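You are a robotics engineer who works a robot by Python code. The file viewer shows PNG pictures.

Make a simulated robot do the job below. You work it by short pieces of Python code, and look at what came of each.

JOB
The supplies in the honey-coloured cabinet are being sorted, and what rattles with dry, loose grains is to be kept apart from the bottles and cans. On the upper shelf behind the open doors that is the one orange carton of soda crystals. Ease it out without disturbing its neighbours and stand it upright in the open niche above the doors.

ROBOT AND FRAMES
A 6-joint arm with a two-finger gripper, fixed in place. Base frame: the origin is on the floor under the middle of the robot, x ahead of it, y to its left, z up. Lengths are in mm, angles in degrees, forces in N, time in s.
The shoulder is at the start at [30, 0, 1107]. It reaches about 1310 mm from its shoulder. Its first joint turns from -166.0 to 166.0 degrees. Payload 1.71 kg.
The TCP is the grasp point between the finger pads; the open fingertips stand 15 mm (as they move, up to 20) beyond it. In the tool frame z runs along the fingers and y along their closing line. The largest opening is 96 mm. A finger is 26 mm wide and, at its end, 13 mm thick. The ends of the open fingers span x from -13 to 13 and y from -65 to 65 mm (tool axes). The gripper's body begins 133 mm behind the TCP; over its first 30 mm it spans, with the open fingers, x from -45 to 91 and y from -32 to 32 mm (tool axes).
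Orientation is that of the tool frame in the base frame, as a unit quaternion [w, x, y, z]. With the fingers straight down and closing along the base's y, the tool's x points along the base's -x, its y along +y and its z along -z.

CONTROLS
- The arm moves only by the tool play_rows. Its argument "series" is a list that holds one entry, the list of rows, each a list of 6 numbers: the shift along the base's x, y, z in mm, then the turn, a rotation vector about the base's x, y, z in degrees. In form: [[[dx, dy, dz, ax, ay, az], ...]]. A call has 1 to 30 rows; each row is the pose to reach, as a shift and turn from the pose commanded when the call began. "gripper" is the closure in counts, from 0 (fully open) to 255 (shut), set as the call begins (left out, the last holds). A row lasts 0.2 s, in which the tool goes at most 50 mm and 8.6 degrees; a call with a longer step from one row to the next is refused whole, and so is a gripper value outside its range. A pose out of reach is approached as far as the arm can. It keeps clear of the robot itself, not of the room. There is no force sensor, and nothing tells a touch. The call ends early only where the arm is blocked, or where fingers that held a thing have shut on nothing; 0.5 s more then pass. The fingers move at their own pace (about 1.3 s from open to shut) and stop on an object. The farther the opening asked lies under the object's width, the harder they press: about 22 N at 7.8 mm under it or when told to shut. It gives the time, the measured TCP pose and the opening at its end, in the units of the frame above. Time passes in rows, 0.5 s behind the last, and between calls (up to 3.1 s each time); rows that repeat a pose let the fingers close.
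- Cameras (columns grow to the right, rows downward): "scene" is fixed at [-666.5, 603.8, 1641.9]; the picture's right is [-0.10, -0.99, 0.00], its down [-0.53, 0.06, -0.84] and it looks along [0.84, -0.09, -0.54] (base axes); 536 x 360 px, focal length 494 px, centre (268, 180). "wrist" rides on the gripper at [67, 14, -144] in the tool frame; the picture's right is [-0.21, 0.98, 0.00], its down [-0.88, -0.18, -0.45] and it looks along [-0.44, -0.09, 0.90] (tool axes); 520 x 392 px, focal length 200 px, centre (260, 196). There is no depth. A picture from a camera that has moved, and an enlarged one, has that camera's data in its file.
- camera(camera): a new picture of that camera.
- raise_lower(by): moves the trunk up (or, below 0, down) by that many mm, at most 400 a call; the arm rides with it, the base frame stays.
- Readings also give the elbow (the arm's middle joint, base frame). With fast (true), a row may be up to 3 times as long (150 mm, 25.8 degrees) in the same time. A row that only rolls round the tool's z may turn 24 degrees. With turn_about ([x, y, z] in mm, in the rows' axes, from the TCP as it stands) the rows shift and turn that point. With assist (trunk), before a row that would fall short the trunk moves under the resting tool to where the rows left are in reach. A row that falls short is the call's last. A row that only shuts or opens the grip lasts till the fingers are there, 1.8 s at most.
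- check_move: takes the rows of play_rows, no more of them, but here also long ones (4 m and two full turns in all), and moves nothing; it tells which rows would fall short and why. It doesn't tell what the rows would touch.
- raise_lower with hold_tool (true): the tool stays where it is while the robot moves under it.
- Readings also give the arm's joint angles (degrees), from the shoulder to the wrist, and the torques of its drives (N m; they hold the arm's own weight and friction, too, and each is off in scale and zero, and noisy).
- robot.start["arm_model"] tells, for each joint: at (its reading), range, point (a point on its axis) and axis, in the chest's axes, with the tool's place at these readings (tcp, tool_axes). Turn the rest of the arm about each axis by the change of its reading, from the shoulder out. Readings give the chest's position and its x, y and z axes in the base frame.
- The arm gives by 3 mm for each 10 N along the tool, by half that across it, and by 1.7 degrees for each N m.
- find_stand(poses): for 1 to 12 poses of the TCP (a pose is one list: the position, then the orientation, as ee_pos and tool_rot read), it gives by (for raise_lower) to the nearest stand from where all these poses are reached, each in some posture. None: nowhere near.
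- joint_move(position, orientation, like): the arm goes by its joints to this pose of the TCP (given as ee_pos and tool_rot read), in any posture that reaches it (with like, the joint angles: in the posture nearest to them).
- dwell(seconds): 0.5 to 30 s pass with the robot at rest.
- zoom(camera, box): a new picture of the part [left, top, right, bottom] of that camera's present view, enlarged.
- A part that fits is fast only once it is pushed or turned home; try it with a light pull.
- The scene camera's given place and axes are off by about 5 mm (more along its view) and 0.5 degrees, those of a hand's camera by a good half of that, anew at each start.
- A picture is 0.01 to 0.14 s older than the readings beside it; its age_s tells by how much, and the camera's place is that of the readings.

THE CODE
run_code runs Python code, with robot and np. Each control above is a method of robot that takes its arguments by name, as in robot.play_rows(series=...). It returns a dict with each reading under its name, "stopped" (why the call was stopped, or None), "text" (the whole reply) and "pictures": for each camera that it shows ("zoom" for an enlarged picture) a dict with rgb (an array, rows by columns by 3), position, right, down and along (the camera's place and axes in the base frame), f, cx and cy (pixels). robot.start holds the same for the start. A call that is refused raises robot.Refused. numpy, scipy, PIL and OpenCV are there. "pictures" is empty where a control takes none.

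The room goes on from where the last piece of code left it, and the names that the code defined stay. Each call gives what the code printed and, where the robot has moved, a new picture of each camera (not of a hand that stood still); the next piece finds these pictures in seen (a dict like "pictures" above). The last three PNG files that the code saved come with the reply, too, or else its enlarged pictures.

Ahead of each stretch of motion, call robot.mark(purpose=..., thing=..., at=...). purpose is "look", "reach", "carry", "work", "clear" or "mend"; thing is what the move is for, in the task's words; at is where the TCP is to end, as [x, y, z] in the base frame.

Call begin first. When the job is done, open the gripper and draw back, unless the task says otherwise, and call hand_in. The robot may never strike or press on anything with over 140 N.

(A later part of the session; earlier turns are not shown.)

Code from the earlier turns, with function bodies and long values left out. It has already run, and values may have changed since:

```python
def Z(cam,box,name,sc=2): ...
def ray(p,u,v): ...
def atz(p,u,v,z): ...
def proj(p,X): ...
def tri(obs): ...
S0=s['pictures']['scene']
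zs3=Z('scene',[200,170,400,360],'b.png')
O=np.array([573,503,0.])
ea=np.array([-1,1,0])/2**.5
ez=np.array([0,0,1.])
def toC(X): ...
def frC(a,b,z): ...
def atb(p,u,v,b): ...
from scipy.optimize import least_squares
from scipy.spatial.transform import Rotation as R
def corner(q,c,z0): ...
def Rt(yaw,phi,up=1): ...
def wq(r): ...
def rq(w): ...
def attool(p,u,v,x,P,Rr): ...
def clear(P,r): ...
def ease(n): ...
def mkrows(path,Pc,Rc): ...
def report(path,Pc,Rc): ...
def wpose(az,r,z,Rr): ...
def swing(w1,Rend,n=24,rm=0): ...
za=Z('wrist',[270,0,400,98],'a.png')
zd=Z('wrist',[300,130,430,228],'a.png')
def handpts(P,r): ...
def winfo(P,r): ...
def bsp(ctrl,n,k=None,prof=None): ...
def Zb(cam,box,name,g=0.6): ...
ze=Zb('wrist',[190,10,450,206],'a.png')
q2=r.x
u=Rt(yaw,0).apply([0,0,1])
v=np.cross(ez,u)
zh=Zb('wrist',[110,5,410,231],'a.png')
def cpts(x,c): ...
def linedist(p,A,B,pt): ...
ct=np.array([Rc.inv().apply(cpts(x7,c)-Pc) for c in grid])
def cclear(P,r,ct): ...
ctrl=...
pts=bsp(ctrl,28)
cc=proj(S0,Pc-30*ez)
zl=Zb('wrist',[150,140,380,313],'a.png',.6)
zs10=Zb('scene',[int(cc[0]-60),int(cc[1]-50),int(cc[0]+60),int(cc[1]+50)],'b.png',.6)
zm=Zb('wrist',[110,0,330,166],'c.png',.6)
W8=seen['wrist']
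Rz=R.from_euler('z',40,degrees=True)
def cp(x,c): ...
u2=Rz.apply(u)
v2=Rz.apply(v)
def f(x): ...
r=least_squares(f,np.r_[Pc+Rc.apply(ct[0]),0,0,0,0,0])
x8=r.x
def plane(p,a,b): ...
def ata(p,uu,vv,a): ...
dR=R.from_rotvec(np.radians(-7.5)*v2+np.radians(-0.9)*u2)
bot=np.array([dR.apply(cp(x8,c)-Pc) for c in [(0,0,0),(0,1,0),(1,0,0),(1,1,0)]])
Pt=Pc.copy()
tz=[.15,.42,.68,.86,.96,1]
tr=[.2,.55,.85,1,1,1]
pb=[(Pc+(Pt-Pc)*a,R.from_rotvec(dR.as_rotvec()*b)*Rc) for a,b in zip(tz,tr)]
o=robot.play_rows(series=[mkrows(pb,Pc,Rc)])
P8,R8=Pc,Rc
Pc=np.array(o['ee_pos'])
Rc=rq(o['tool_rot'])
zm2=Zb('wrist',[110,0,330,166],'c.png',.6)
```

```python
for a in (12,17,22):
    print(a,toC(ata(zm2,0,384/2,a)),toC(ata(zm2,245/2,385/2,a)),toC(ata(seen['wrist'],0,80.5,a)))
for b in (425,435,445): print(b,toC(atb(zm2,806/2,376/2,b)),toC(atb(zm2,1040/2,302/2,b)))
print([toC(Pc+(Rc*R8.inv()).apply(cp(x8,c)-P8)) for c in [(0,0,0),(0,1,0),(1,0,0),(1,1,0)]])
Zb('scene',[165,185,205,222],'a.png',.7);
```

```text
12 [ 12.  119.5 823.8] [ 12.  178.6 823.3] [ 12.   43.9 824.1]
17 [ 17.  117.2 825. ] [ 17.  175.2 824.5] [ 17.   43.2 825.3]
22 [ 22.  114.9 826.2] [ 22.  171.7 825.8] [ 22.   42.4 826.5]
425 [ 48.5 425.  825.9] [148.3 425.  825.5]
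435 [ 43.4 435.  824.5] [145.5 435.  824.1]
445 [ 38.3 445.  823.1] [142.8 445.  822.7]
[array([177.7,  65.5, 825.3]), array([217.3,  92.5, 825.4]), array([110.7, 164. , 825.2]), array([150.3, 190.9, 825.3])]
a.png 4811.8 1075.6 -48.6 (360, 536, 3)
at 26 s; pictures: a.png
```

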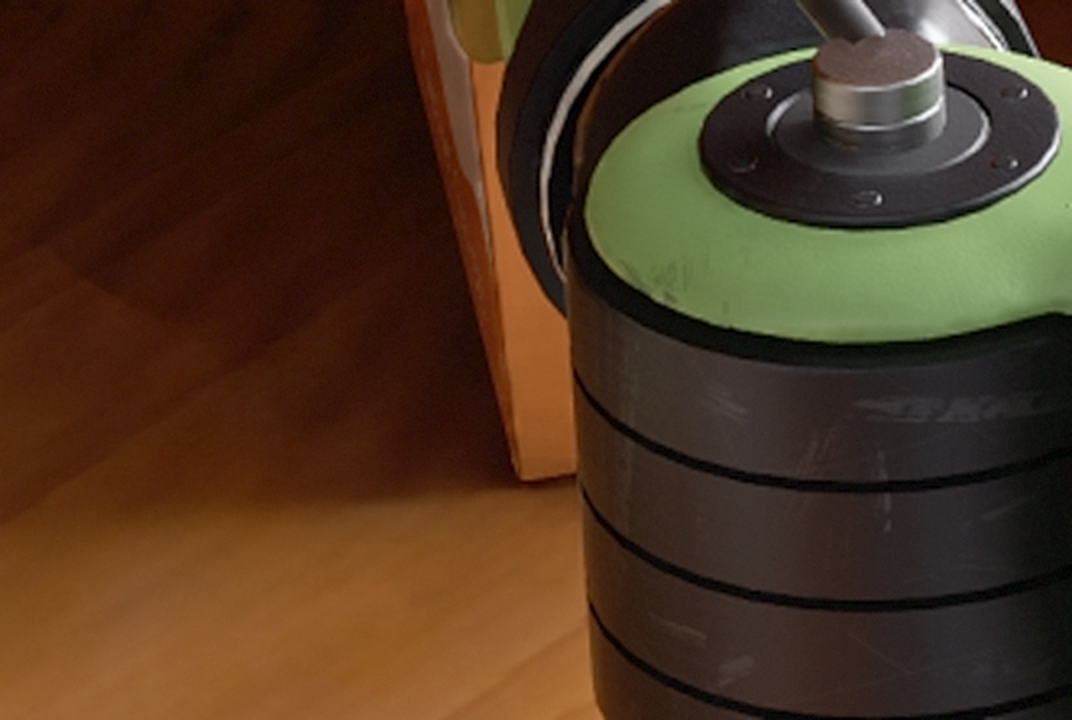

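```python
o=robot.play_rows(series=[[[0,0,-2.5,0,0,0]]]);print(o['text'])
Pc=np.array(o['ee_pos']);Rc=rq(o['tool_rot'])
zt=Rc.apply([0,0,1])
Pend=frC(245,-45,975)
robot.mark(purpose='clear',thing='orange carton of soda crystals',at=[float(k) for k in Pend])
o=robot.play_rows(series=[[[0,0,0,0,0,0]]],gripper=0);print(o['text'])
Pc=np.array(o['ee_pos']);Rc=rq(o['tool_rot'])
pts=bsp([Pc,Pc-70*zt,Pc-125*zt+8*ez,Pend],9)
pb=[(p,Rc) for p in pts];report(pb,Pc,Rc);print([Rc.inv().apply(p-Pc) for p in pts])
print(robot.check_move(series=[mkrows(pb,Pc,Rc)])['text'])
```

```text
time_s: 26.4
ee_pos: [541.3, 711.6, 942.5]
tool_rot: [0.676, -0.082, 0.729, 0.066]
gripper_width: 54.4
joint angles: [-69.2, 36.6, 0.0, 138.1, -85.7, 57.2, 86.6]
joint torques: [1.46, -29.73, 3.61, -11.24, 0.53, 0.07, -0.31]
elbow: [135.9, 279.4, 1310.4]
joints allow a turn about the tool's z of: [80.0, -250.0]
trunk travel left (down, up): [-74.0, 316.0]
chest position: [14.9, 0.1, 906.9]
chest axes: [[0.9999, 0.0, -0.0153], [0.0, 1.0, 0.0001], [0.0153, -0.0001, 0.9999]]
time_s: 27.4
ee_pos: [541.4, 712.8, 939.5]
tool_rot: [0.675, -0.083, 0.73, 0.068]
gripper_width: 96.0
joint angles: [-69.2, 36.7, 0.0, 138.2, -85.5, 57.2, 86.6]
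joint torques: [0.45, -32.33, 2.86, -13.88, -1.17, -0.03, -0.11]
elbow: [138.1, 276.3, 1307.9]
joints allow a turn about the tool's z of: [80.0, -250.0]
trunk travel left (down, up): [-74.0, 316.0]
chest position: [15.0, 0.3, 906.8]
chest axes: [[0.9999, 0.0, -0.0156], [0.0, 1.0, -0.0001], [0.0156, 0.0001, 0.9999]]
[174.3 120.5 940. ] [ 69.3 700.5 961.2] (25, 'slab5') 6.6 0.0
[183.8 105.7 941.7] [ 70.5 691.1 962.9] (27, 'slab5') 17.7 0.0
[197.3  84.2 944.8] [ 72.3 677.9 965.9] (34, 'slab5') 25.6 0.0
[212.2  58.2 949.5] [ 74.5 662.1 970.6] (51, 'slab5') 30.3 0.0
[225.8  30.  955.6] [ 76.8 644.8 976.8] (75, 'slab5') 31.9 0.0
[235.8   2.3 962.5] [ 78.9 626.9 983.6] (100, 'slab5') 30.3 0.0
[241.7 -21.8 968.8] [ 80.6 610.4 989.9] (124, 'slab5') 25.6 0.0
[244.3 -38.7 973.3] [ 81.8 598.4 994.5] (130, 'slab1') 17.7 0.0
[245. -45. 975.] [ 82.2 593.7 996.2] (132, 'slab1') 6.6 0.0
[array([-0. ,  0. , -6.6]), array([ -0.3,   0. , -24.3]), array([ -1.3,  -0.3, -49.8]), array([ -3.6,  -1.8, -80. ]), array([  -7.2,   -5.7, -111.4]), array([ -11.7,  -12.3, -140.7]), array([ -16. ,  -20.5, -164.5]), array([ -19.2,  -27.5, -180.4]), array([ -20.4,  -30.3, -186.3])]
would fall short: row 8, 9 (row 8: the arm would meet the robot's body; short by 4.0 mm and 0.0 degrees; the last pose is in reach with the trunk moved by 100.0 mm; with assist the robot looks for a place from which the rows are in reach)
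at 27 s; pictures: scene, wrist
```

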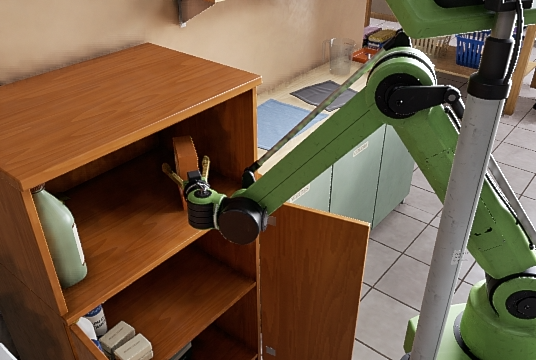

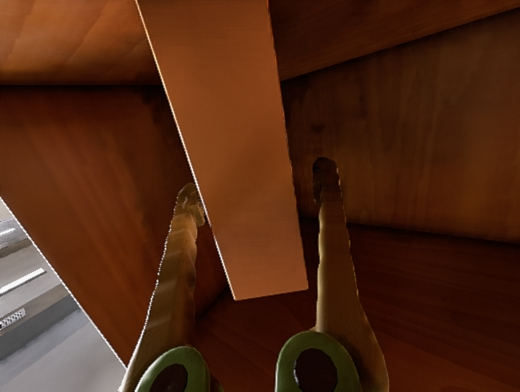

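```python
Pend=frC(228,-38,970)
pts=bsp([Pc,Pc-80*zt,Pc-130*zt+8*ez,Pend],9)
pb=[(p,Rc) for p in pts];print([Rc.inv().apply(p-Pc) for p in pts],min(clear(*k) for k in pb))
rows=mkrows(pb,Pc,Rc)
c=robot.check_move(series=[rows])['text'];print(c)
if c.startswith('every'):
    robot.mark(purpose='clear',thing='orange carton of soda crystals',at=[float(k) for k in Pend])
    o=robot.play_rows(series=[rows]);print(o['text'])
    zs12=Zb('scene',[130,120,270,230],'a.png',.7);zs13=Z('scene',[60,290,200,360],'b.png');zs14=Z('scene',[0,150,200,360],'c.png')
```

```text
[array([-0. ,  0. , -6.2]), array([ -0.2,   0.1, -23. ]), array([ -0.9,  -0.2, -47.2]), array([ -2.6,  -1.6, -75.8]), array([  -5.4,   -5.8, -105.6]), array([  -9.2,  -14.3, -132.8]), array([ -12.9,  -26. , -153.6]), array([ -15.5,  -36.5, -166.4]), array([ -16.4,  -40.8, -170.8])] (25, 'slab5')
every row is in reach
time_s: 29.7
ee_pos: [383.1, 638.1, 968.4]
tool_rot: [0.675, -0.083, 0.73, 0.067]
gripper_width: 96.0
joint angles: [-81.0, 25.4, 0.0, 142.8, -85.9, 68.9, 87.6]
joint torques: [1.14, -26.42, 2.99, -12.9, -1.34, -0.01, -0.08]
elbow: [63.4, 209.2, 1356.3]
joints allow a turn about the tool's z of: [80.0, -260.0]
trunk travel left (down, up): [-74.0, 316.0]
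chest position: [15.0, 0.4, 906.8]
chest axes: [[0.9999, 0.0, -0.0156], [0.0, 1.0, -0.0003], [0.0156, 0.0003, 0.9999]]
a.png 1618.5 490.5 196.4 (360, 536, 3)
b.png 1893.4 796.3 -329.1 (360, 536, 3)
c.png 847.8 459.4 51.4 (360, 536, 3)
at 30 s; pictures: scene, wrist, a.png, b.png, c.png
```

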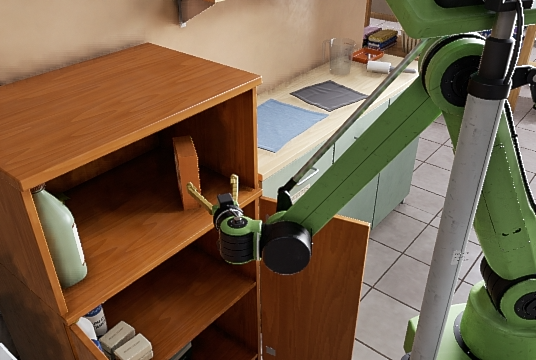

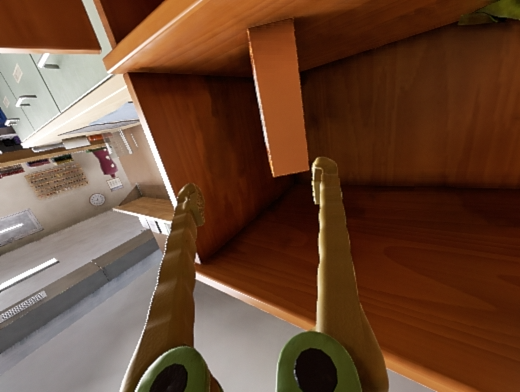

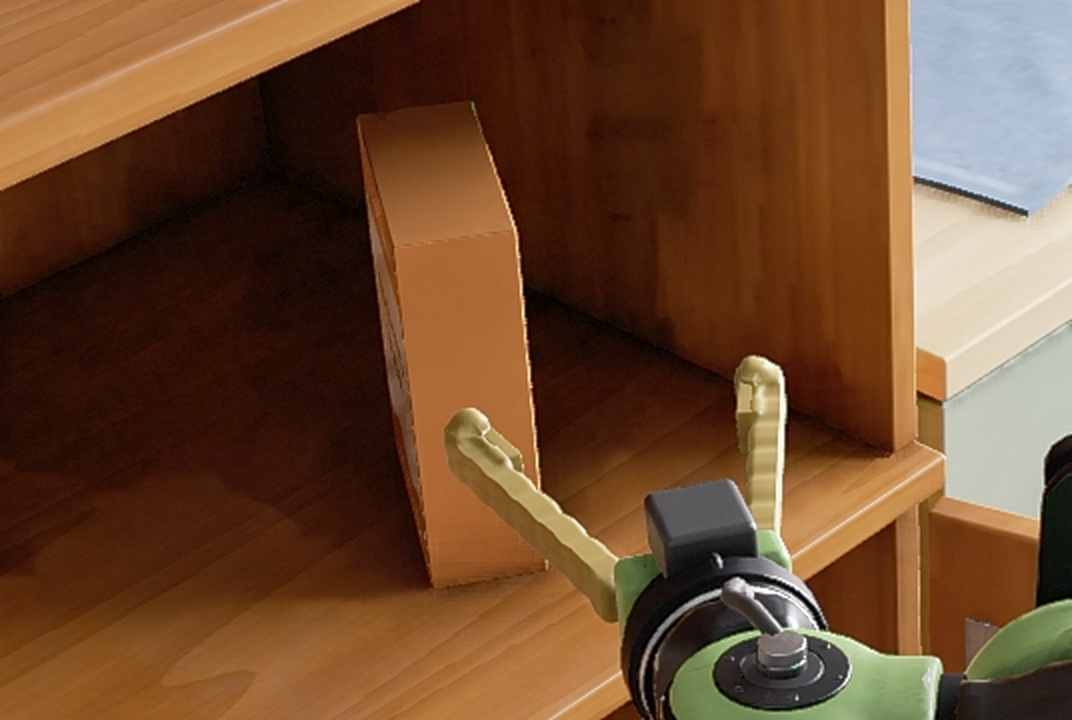

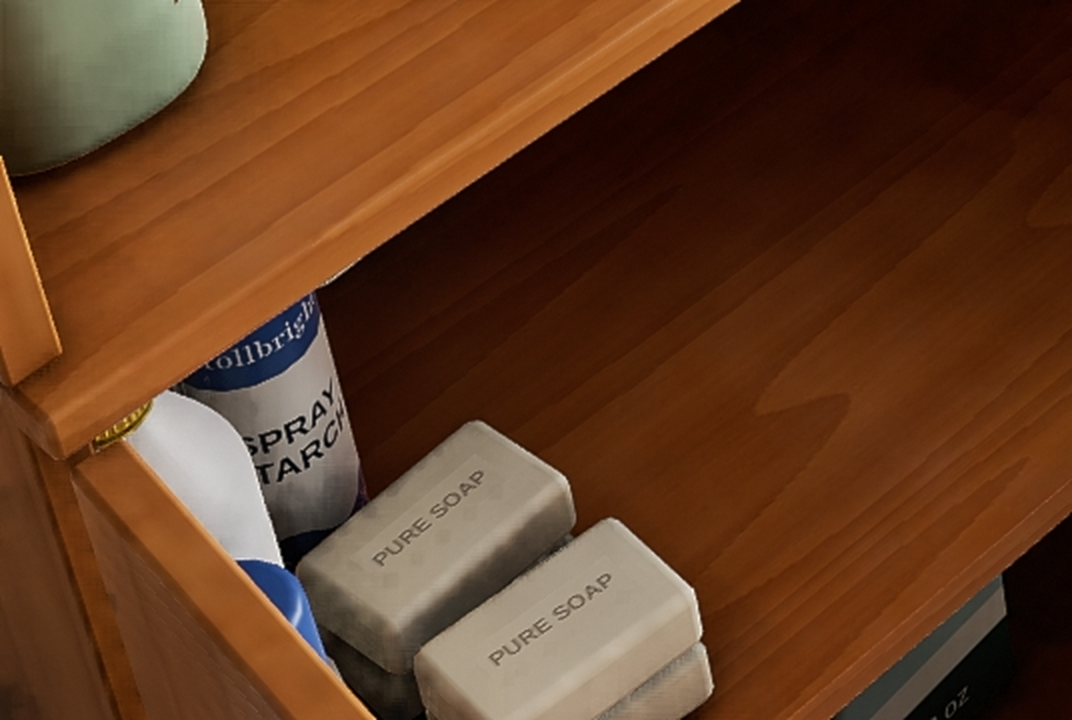

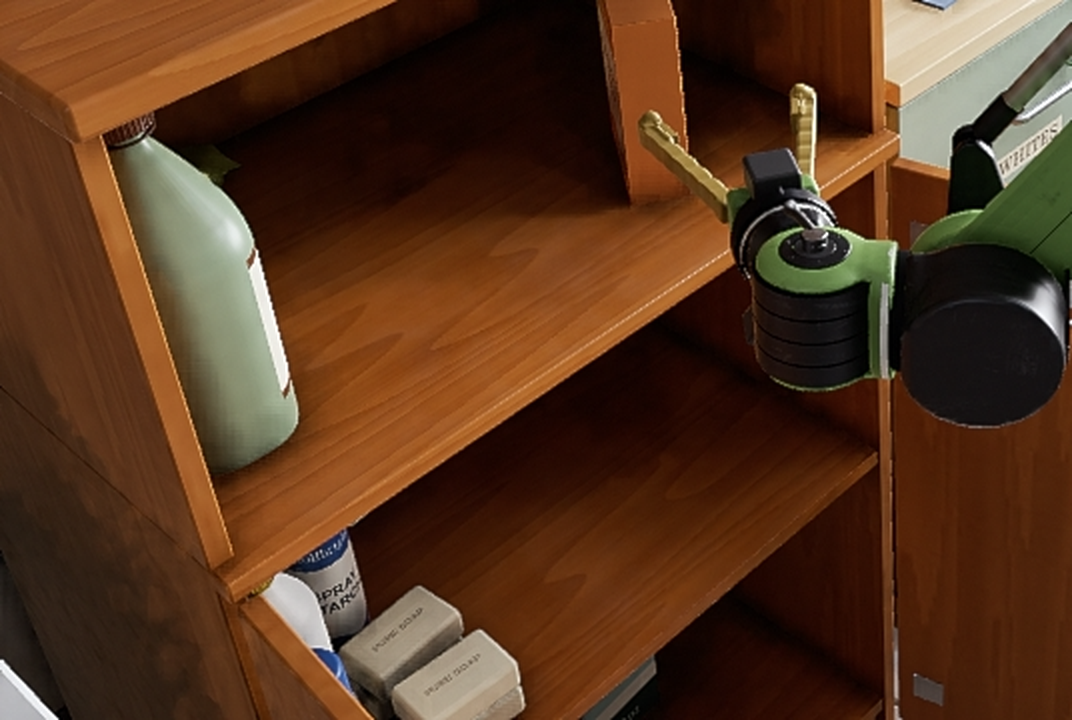

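Request:
hand_in()

```text
Handed in.
```

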